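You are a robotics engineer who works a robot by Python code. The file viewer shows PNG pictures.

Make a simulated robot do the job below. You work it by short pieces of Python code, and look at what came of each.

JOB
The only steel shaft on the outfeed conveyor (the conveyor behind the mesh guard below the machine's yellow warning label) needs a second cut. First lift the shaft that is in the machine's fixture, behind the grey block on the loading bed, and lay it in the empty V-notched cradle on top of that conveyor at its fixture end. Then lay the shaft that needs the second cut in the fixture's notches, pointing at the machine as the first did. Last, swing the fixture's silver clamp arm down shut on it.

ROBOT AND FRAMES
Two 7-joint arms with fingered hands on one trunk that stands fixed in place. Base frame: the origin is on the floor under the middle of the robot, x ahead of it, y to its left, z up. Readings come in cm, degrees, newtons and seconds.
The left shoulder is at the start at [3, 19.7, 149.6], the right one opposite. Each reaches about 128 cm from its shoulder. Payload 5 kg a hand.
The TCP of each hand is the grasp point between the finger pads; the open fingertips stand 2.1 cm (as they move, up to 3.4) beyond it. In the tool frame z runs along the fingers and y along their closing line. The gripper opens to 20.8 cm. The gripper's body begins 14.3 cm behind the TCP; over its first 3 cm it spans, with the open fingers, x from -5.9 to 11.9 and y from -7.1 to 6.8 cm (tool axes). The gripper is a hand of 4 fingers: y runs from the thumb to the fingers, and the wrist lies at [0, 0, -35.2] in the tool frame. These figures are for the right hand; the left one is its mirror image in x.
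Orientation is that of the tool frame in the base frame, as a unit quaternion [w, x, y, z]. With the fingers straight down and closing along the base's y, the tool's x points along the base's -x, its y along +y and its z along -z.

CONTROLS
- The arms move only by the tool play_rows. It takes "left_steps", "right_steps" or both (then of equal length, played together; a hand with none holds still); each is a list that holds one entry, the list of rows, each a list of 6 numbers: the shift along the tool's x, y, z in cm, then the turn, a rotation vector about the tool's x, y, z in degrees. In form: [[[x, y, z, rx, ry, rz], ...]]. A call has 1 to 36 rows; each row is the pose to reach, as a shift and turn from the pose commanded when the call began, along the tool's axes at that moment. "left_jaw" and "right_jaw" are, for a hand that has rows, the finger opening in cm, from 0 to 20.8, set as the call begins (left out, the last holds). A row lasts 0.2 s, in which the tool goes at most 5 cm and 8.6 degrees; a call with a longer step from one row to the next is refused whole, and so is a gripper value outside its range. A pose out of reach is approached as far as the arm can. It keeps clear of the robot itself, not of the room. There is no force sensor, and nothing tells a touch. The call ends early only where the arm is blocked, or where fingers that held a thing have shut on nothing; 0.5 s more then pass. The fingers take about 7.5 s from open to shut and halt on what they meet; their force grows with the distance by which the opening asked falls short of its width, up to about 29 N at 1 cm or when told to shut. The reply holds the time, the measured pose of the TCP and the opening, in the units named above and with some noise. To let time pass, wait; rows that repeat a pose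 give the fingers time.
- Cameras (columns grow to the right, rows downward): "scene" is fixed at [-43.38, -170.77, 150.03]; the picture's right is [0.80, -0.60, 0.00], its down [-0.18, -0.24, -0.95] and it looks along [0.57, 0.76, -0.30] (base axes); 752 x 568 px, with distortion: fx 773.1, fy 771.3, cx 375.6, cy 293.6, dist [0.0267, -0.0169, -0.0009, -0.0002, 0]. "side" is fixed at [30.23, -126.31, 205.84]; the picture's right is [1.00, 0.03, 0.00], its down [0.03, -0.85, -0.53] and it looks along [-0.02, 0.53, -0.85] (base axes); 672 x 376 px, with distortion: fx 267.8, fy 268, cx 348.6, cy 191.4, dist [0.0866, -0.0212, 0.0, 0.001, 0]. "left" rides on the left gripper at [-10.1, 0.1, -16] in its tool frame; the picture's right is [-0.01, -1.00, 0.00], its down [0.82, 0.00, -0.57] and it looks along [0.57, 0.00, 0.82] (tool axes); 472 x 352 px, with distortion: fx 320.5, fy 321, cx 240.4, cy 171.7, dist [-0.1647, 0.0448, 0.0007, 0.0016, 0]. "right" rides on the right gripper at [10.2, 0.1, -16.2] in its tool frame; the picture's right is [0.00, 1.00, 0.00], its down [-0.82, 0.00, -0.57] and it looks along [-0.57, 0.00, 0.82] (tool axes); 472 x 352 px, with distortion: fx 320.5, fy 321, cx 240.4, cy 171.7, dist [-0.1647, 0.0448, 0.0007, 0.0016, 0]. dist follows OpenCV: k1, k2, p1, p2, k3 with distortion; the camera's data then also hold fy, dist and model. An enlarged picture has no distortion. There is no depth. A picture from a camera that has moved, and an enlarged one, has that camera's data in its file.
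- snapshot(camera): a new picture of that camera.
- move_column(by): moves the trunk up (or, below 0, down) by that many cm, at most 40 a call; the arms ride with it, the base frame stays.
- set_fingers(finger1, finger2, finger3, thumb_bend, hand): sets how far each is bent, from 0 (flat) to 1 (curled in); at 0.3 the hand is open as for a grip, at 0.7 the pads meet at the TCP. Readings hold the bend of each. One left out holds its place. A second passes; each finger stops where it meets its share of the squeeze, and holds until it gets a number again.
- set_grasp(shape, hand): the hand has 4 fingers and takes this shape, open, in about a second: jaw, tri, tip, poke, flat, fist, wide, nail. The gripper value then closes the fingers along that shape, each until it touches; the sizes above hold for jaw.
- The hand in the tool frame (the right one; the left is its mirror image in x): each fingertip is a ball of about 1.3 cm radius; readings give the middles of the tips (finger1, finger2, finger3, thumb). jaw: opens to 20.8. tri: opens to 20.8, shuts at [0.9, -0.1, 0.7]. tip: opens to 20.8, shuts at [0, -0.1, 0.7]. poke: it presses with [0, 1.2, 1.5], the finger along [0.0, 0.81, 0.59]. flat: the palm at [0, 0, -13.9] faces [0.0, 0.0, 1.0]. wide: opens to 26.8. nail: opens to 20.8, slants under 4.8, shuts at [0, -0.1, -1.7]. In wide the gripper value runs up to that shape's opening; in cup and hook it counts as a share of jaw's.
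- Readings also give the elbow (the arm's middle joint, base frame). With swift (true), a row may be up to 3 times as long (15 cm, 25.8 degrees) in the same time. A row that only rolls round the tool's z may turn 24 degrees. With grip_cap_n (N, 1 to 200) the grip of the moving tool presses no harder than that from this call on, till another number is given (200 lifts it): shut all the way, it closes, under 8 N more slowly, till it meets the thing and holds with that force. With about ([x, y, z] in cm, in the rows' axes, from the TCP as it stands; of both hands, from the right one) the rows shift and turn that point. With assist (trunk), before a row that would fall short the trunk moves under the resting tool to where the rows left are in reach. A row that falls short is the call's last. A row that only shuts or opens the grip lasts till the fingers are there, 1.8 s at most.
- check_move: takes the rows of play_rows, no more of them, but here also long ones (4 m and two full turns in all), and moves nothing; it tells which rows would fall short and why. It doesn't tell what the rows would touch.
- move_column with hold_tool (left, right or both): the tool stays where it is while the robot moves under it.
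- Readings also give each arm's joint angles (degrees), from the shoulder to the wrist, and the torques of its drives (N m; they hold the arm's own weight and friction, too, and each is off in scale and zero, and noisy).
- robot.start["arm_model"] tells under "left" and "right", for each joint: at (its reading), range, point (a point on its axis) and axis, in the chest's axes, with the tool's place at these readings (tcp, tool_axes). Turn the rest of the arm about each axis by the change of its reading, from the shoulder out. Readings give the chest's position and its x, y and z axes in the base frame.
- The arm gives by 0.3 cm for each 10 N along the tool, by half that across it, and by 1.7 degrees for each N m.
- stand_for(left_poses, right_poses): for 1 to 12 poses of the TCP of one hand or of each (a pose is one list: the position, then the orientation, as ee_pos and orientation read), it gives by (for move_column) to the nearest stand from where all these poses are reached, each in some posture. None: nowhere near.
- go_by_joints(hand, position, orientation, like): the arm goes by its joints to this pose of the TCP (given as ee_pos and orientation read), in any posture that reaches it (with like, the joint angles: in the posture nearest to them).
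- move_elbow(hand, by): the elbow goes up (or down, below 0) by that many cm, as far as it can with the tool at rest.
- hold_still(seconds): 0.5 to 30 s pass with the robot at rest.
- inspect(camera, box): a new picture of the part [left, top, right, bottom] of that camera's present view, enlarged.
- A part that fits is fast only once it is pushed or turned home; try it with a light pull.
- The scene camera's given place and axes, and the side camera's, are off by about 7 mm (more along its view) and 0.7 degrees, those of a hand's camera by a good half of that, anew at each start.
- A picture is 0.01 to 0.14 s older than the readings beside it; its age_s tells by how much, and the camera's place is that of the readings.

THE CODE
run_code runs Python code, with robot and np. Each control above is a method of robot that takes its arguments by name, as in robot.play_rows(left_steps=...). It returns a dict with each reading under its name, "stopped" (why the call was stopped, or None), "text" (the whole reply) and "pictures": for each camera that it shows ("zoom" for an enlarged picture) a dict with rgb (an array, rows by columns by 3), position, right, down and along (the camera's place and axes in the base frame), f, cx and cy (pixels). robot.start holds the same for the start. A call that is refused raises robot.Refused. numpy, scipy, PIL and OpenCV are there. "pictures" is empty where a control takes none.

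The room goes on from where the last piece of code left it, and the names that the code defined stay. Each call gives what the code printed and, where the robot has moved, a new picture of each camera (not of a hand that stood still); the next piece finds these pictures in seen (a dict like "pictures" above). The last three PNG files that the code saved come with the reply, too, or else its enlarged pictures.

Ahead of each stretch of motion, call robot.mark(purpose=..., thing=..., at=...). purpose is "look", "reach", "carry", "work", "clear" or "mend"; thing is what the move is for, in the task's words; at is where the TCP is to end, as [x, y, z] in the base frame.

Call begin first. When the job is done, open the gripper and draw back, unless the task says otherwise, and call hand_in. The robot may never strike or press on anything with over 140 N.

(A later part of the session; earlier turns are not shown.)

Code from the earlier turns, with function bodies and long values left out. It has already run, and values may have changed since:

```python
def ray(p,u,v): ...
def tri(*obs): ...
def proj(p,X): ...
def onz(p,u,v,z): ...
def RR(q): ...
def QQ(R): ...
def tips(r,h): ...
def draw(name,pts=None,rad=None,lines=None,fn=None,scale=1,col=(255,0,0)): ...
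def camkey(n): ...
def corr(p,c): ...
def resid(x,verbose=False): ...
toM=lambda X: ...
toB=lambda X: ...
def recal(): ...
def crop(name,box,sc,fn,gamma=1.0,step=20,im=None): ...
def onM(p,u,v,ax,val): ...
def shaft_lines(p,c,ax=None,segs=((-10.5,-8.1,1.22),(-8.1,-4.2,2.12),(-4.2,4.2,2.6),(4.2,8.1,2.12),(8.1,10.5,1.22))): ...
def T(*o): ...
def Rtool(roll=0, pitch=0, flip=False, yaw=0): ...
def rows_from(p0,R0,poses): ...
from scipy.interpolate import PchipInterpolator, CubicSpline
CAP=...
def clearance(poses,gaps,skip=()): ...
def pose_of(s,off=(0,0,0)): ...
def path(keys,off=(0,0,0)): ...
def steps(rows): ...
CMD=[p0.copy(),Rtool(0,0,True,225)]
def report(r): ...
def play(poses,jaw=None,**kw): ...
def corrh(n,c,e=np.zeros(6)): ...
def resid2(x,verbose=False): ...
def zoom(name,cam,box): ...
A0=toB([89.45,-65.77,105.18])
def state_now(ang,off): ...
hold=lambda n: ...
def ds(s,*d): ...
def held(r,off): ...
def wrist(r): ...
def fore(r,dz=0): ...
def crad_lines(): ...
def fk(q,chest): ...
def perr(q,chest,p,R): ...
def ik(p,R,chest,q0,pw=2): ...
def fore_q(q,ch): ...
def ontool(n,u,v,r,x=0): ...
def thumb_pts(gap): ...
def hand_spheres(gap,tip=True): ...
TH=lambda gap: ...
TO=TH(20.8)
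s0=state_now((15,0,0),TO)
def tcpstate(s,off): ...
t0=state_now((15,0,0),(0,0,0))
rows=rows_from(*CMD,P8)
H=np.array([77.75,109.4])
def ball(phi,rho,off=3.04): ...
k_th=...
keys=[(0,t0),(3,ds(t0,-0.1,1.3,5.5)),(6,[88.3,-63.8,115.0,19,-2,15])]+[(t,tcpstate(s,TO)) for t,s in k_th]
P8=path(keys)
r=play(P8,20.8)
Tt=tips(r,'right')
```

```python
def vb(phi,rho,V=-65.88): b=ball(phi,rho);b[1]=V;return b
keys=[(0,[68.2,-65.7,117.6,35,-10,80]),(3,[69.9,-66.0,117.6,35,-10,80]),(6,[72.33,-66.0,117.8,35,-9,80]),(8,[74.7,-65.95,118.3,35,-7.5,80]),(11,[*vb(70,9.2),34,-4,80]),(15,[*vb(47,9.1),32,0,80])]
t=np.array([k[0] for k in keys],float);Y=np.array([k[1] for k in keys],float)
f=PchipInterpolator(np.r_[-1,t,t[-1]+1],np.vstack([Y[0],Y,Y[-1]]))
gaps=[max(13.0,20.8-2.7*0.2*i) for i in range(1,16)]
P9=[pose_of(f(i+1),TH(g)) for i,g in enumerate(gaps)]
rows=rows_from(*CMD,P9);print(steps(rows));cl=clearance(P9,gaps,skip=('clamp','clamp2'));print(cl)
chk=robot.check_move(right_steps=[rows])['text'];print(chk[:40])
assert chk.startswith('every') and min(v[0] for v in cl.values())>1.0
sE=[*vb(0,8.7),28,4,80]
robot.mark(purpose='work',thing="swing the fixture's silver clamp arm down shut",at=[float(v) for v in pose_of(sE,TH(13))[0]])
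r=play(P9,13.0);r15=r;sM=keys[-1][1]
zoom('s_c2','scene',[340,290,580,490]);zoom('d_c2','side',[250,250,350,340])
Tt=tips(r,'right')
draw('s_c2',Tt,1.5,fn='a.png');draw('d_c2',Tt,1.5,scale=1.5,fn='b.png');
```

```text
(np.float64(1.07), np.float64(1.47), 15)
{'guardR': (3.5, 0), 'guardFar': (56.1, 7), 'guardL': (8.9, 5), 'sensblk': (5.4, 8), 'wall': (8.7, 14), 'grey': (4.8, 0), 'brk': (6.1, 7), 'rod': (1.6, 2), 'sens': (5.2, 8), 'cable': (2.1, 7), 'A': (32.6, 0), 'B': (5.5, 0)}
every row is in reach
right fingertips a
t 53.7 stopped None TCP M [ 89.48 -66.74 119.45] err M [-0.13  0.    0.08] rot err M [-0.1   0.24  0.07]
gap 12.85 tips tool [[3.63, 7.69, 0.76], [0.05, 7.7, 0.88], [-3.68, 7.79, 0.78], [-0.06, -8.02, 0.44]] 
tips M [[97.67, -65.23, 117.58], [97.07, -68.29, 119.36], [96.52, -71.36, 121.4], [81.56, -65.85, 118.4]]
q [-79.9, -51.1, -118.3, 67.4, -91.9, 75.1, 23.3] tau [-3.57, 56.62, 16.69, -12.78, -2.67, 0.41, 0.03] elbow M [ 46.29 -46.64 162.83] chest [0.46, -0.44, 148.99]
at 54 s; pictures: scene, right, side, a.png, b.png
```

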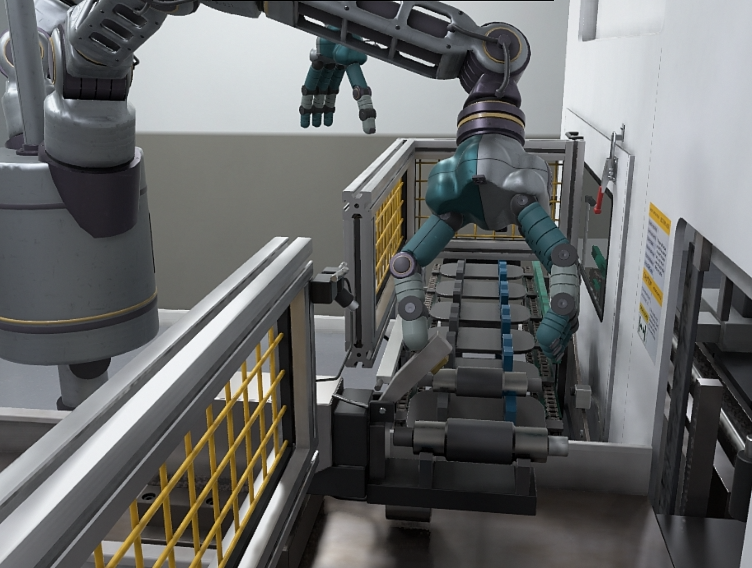

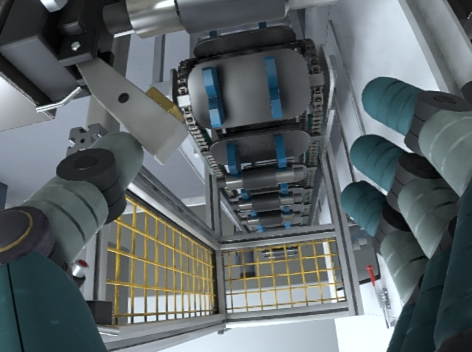

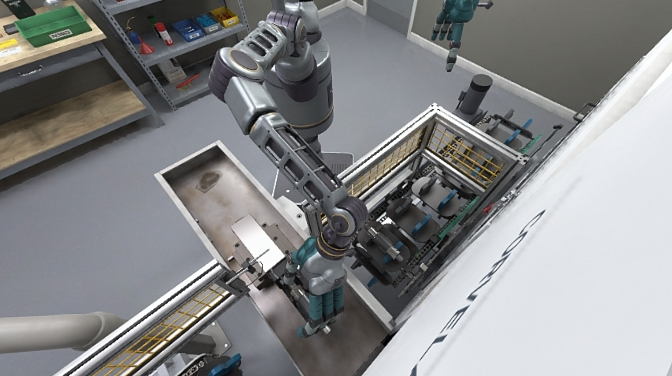

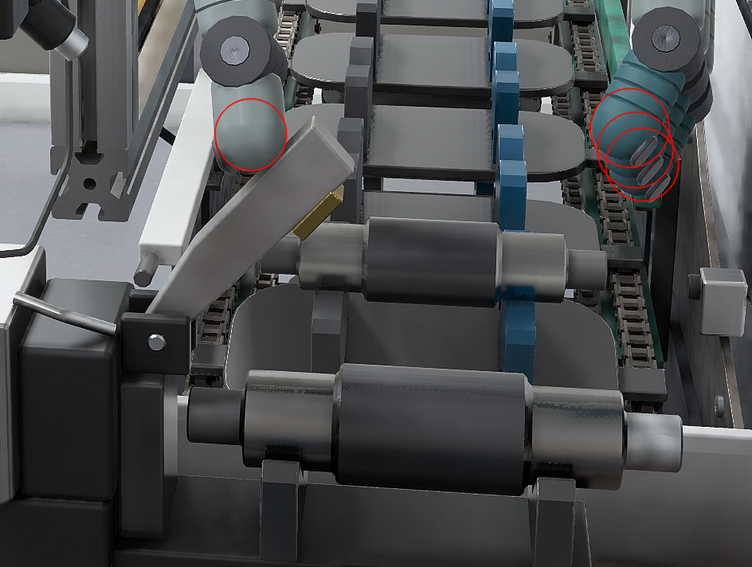

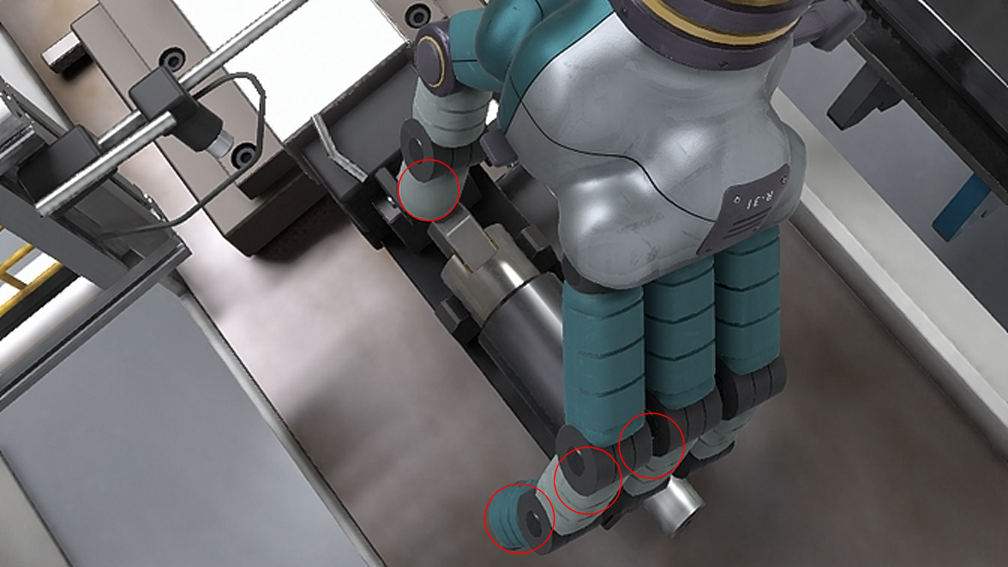

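```python
sE=[*vb(-2.5,8.7),28,4,80];print(np.array(sE))
keys=[(0,sM),(2,[*vb(37,9.0),31,1,80]),(4,[*vb(24,8.9),30,2.3,80]),(6,[*vb(12,8.8),28.7,3.5,80]),(8,[*vb(3,8.7),28,4,80]),(10,sE)]
P10=path(keys,TH(13));rows=rows_from(*CMD,P10);print(steps(rows));cl=clearance(P10,13,skip=('clamp','clamp2'));print(cl)
chk=robot.check_move(right_steps=[rows])['text'];print(chk[:40])
assert chk.startswith('every') and min(v[0] for v in cl.values())>1.0
r=play(P10);r16=r
zoom('s_c3','scene',[365,365,525,485]);zoom('h14','right',[0,0,260,220])
```

```text
[ 86.57 -65.88 112.06  28.     4.    80.  ]
(np.float64(1.02), np.float64(0.95), 10)
{'guardR': (9.5, 0), 'guardFar': (57.1, 0), 'guardL': (12.8, 0), 'sensblk': (8.2, 0), 'wall': (4.4, 9), 'grey': (7.3, 0), 'brk': (5.8, 6), 'rod': (6.6, 0), 'sens': (7.6, 0), 'cable': (6.7, 0), 'A': (31.2, 9), 'B': (2.7, 9)}
every row is in reach
right fingertips a
t 56.1 stopped None TCP M [ 94.09 -66.52 114.38] err M [-0.3   0.05  0.66] rot err M [-0.19  1.52  0.04]
gap 12.93 tips tool [[3.63, 7.69, 0.76], [0.05, 7.7, 0.88], [-3.68, 7.79, 0.78], [-0.02, -8.04, 0.56]] 
tips M [[102.29, -64.63, 112.94], [101.74, -67.81, 114.48], [101.22, -71.04, 116.29], [86.19, -65.83, 112.96]]
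q [-84.0, -57.8, -118.1, 57.2, -92.0, 71.5, 17.3] tau [-3.22, 52.65, 14.32, -9.25, -0.78, -0.9, 0.44] elbow M [ 49.43 -45.78 157.54] chest [0.46, -0.45, 149.0]
at 56 s; pictures: scene, right, side, 144_zoom.png, 145_zoom.png
```

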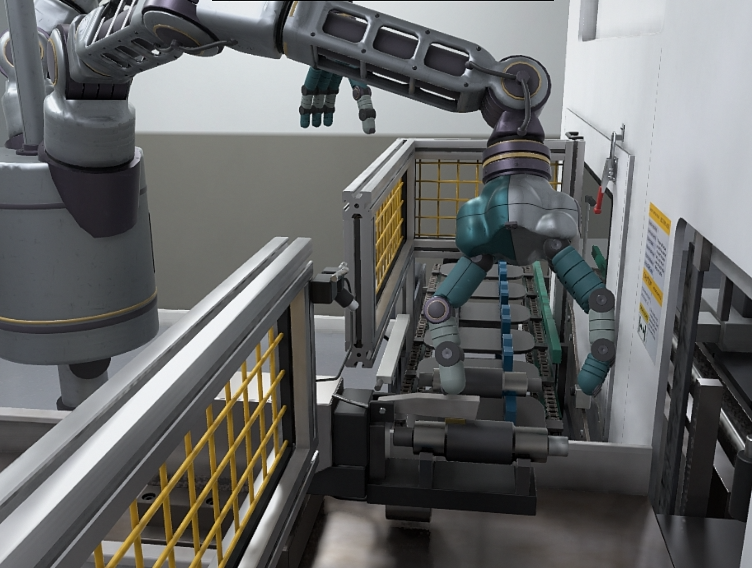

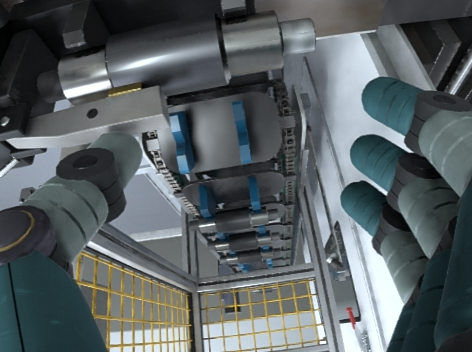

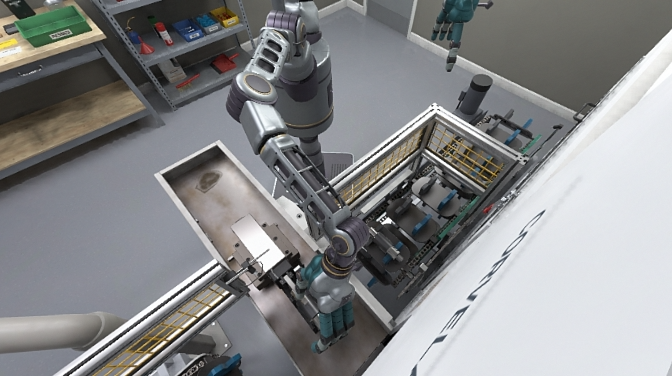

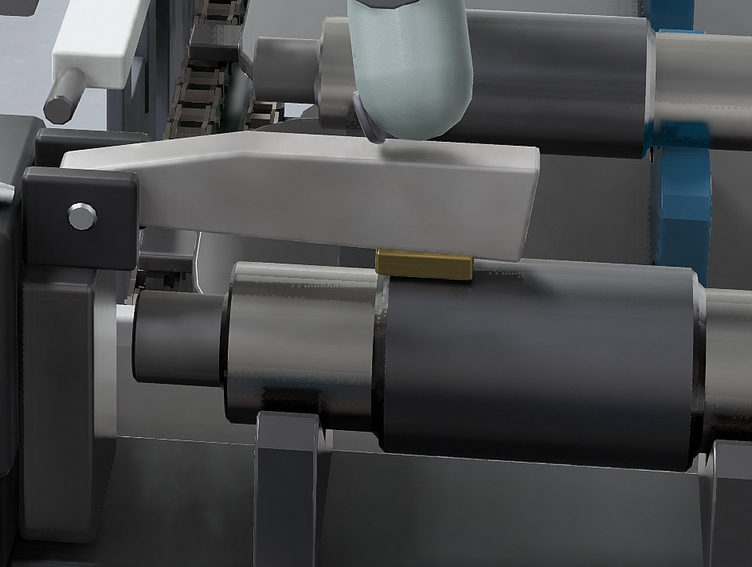

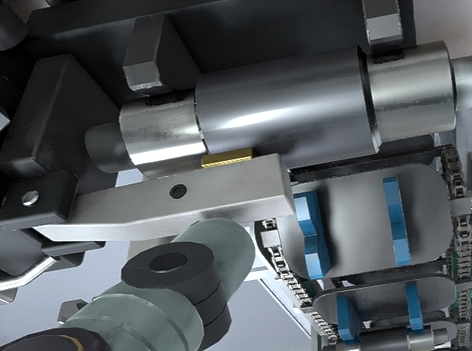

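```python
print('pad bottom',onM('s_c3',472,280,1,-66.67),onM('s_c3',376,275,1,-66.67),'tip top',onM('s_c3',539,154,1,-66.53),'pin',onM('s_c3',82,215,1,-67.5))
print('shaft top z',105.18+2.57)
zoom('h15','right',[85,60,185,135]);crop('h15',(0,0,472,352),2,'a.png',0.8,40)
zoom('s_c4','scene',[400,375,525,469]);draw('s_c4',lines=[[toB([u,-65.77,107.75]) for u in(84,95)]]+shaft_lines('s_c4',A0),fn='b.png');
```

```text
pad bottom [ 87.74 -66.67 107.81] [ 85.29 -66.67 107.8 ] tip top [ 89.33 -66.53 111.37] pin [ 77.79 -67.5  109.44]
shaft top z 107.75
at 56 s; pictures: a.png, b.png
```

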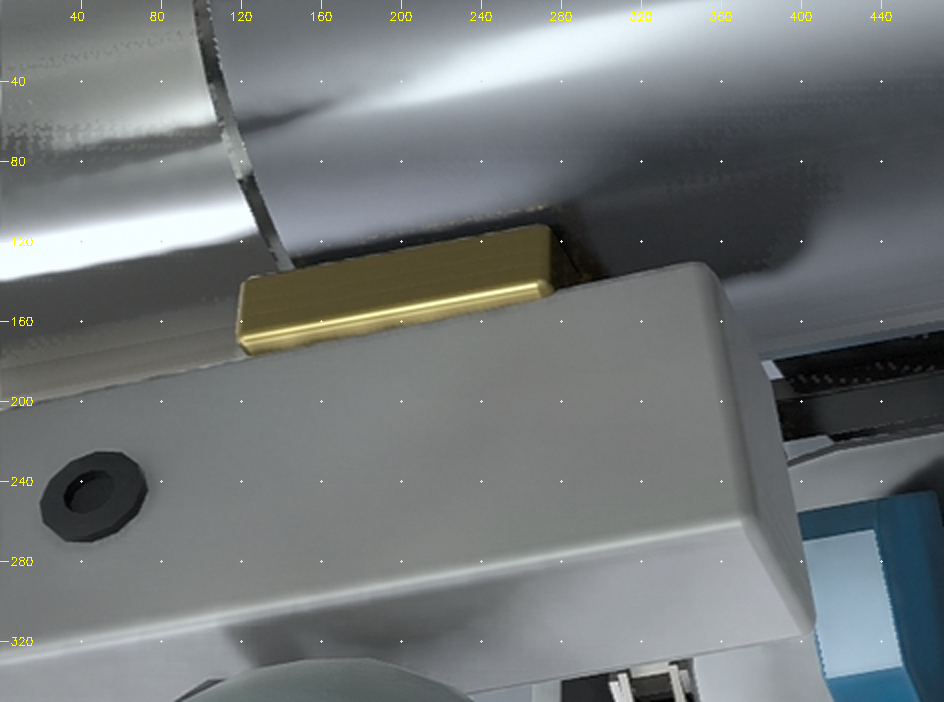

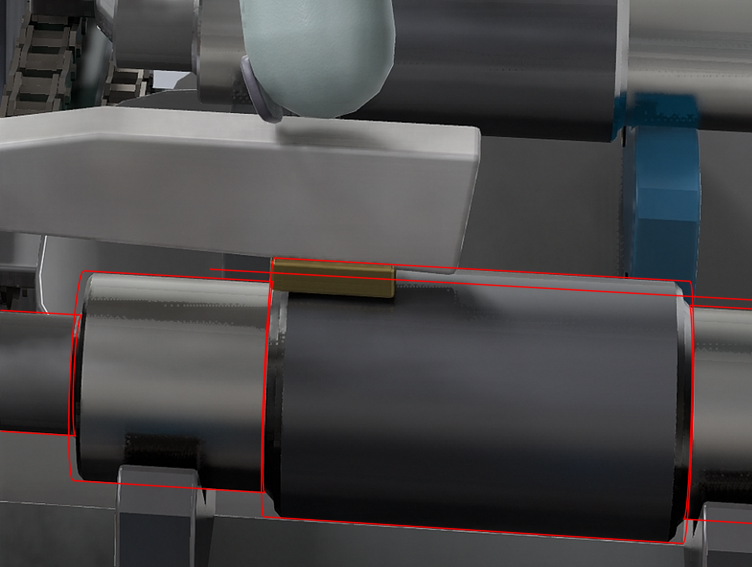

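```python
t0=state_now((28,4,80),(0,0,0))
keys=[(0,t0),(2,ds(t0,-0.3,0.6,2.8)),(6,[92,-61.5,126,22,2,80]),(11,[90.5,-54,139,12,0,80])]
P11=path(keys);rows=rows_from(*CMD,P11);print(steps(rows))
gaps=[min(20.8,13+2.7*0.2*(i+1)) for i in range(len(P11))]
cl=clearance(P11+P11[-1:],gaps+[20.8],skip=('clamp','clamp2'));print(cl)
chk=robot.check_move(right_steps=[rows])['text'];print(chk[:40])
assert chk.startswith('every') and min(v[0] for v in cl.values())>2.0
robot.mark(purpose='clear',thing="the fixture's silver clamp arm",at=[float(v) for v in P11[-1][0]])
r=play(P11,20.8)
zoom('s_e1','scene',[360,325,590,500]);zoom('d_e1','side',[265,195,455,345]);zoom('s_e2','scene',[365,365,525,485])
```

```text
(np.float64(3.97), np.float64(2.67), 11)
{'guardR': (5.6, 11), 'guardFar': (54.5, 11), 'guardL': (15.9, 2), 'sensblk': (10.4, 4), 'wall': (4.4, 0), 'grey': (8.3, 0), 'brk': (5.8, 0), 'rod': (8.7, 5), 'sens': (10.3, 3), 'cable': (9.6, 3), 'A': (31.8, 0), 'B': (3.7, 0)}
every row is in reach
right fingertips a
t 59.1 stopped None TCP M [ 90.34 -53.91 139.15] err M [-0.16  0.09  0.15] rot err M [-0.22  0.16  0.1 ]
gap 20.79 tips tool [[3.74, 11.69, 0.86], [-0.02, 11.71, 0.83], [-3.63, 11.77, 0.9], [0.02, -11.88, 0.59]] 
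tips M [[102.5, -52.45, 137.93], [101.87, -56.07, 138.74], [101.31, -59.57, 139.43], [78.64, -52.02, 138.17]]
q [-80.1, -42.4, -103.4, 56.9, -70.0, 91.9, 10.1] tau [-4.24, 53.09, 15.62, -11.82, -1.17, 0.13, -0.13] elbow M [ 45.41 -43.27 170.17] chest [0.57, -0.46, 148.94]
at 59 s; pictures: scene, right, side, 151_zoom.png, 152_zoom.png, 153_zoom.png
```

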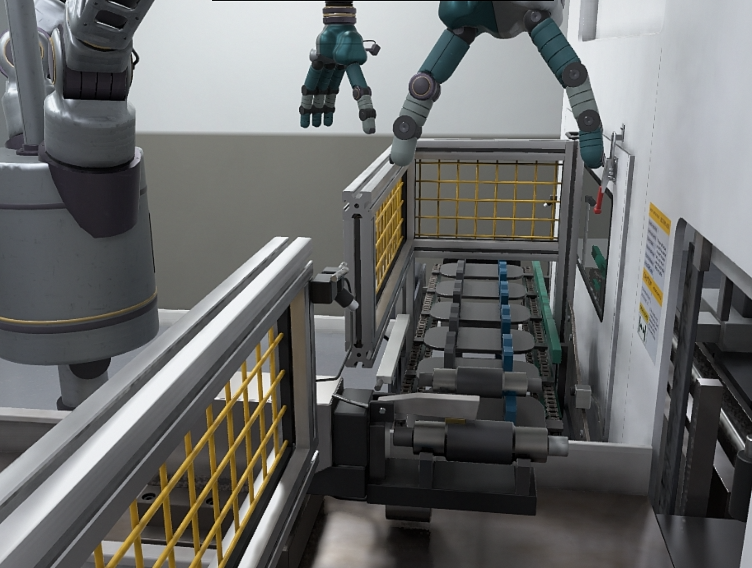

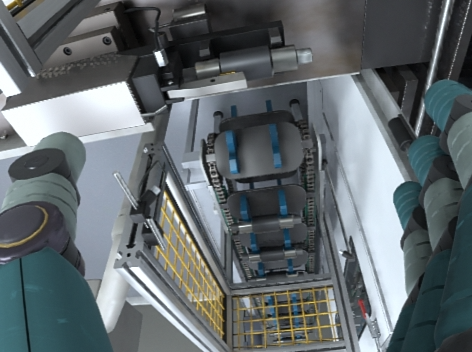

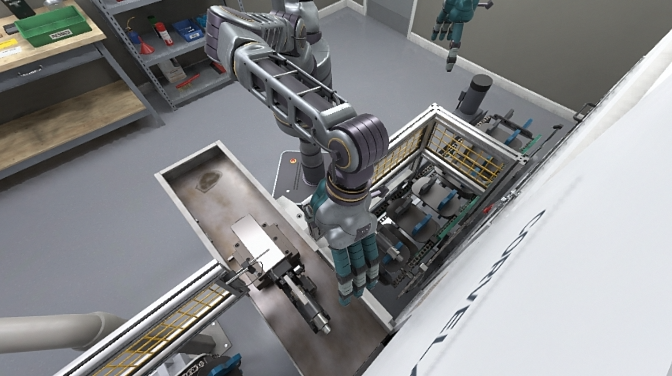

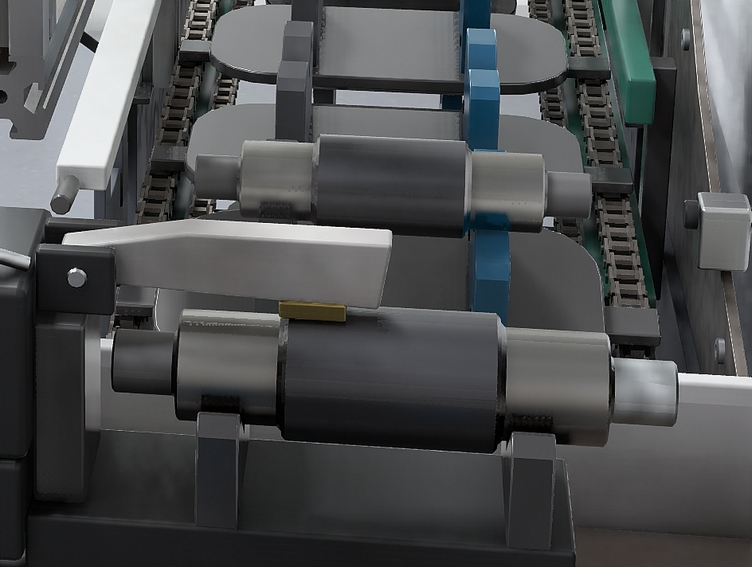

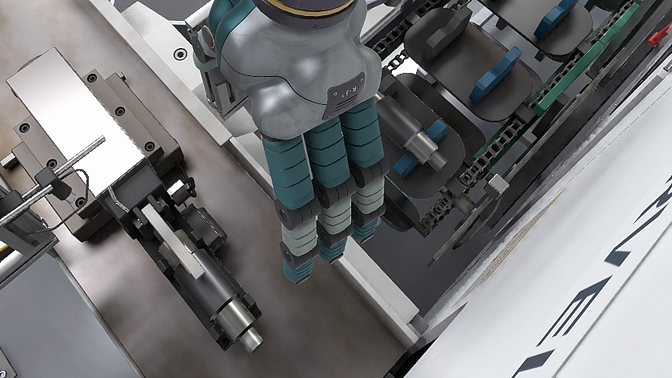

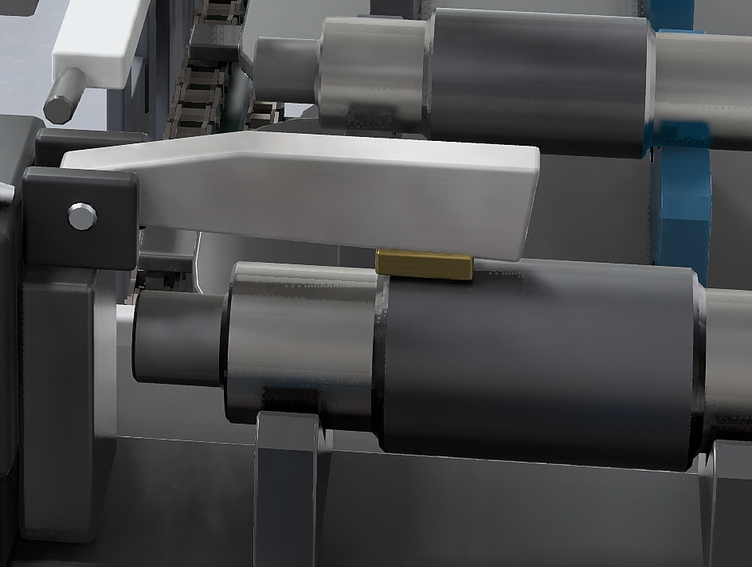

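Request:
hand_in()

```text
Handed in.
```

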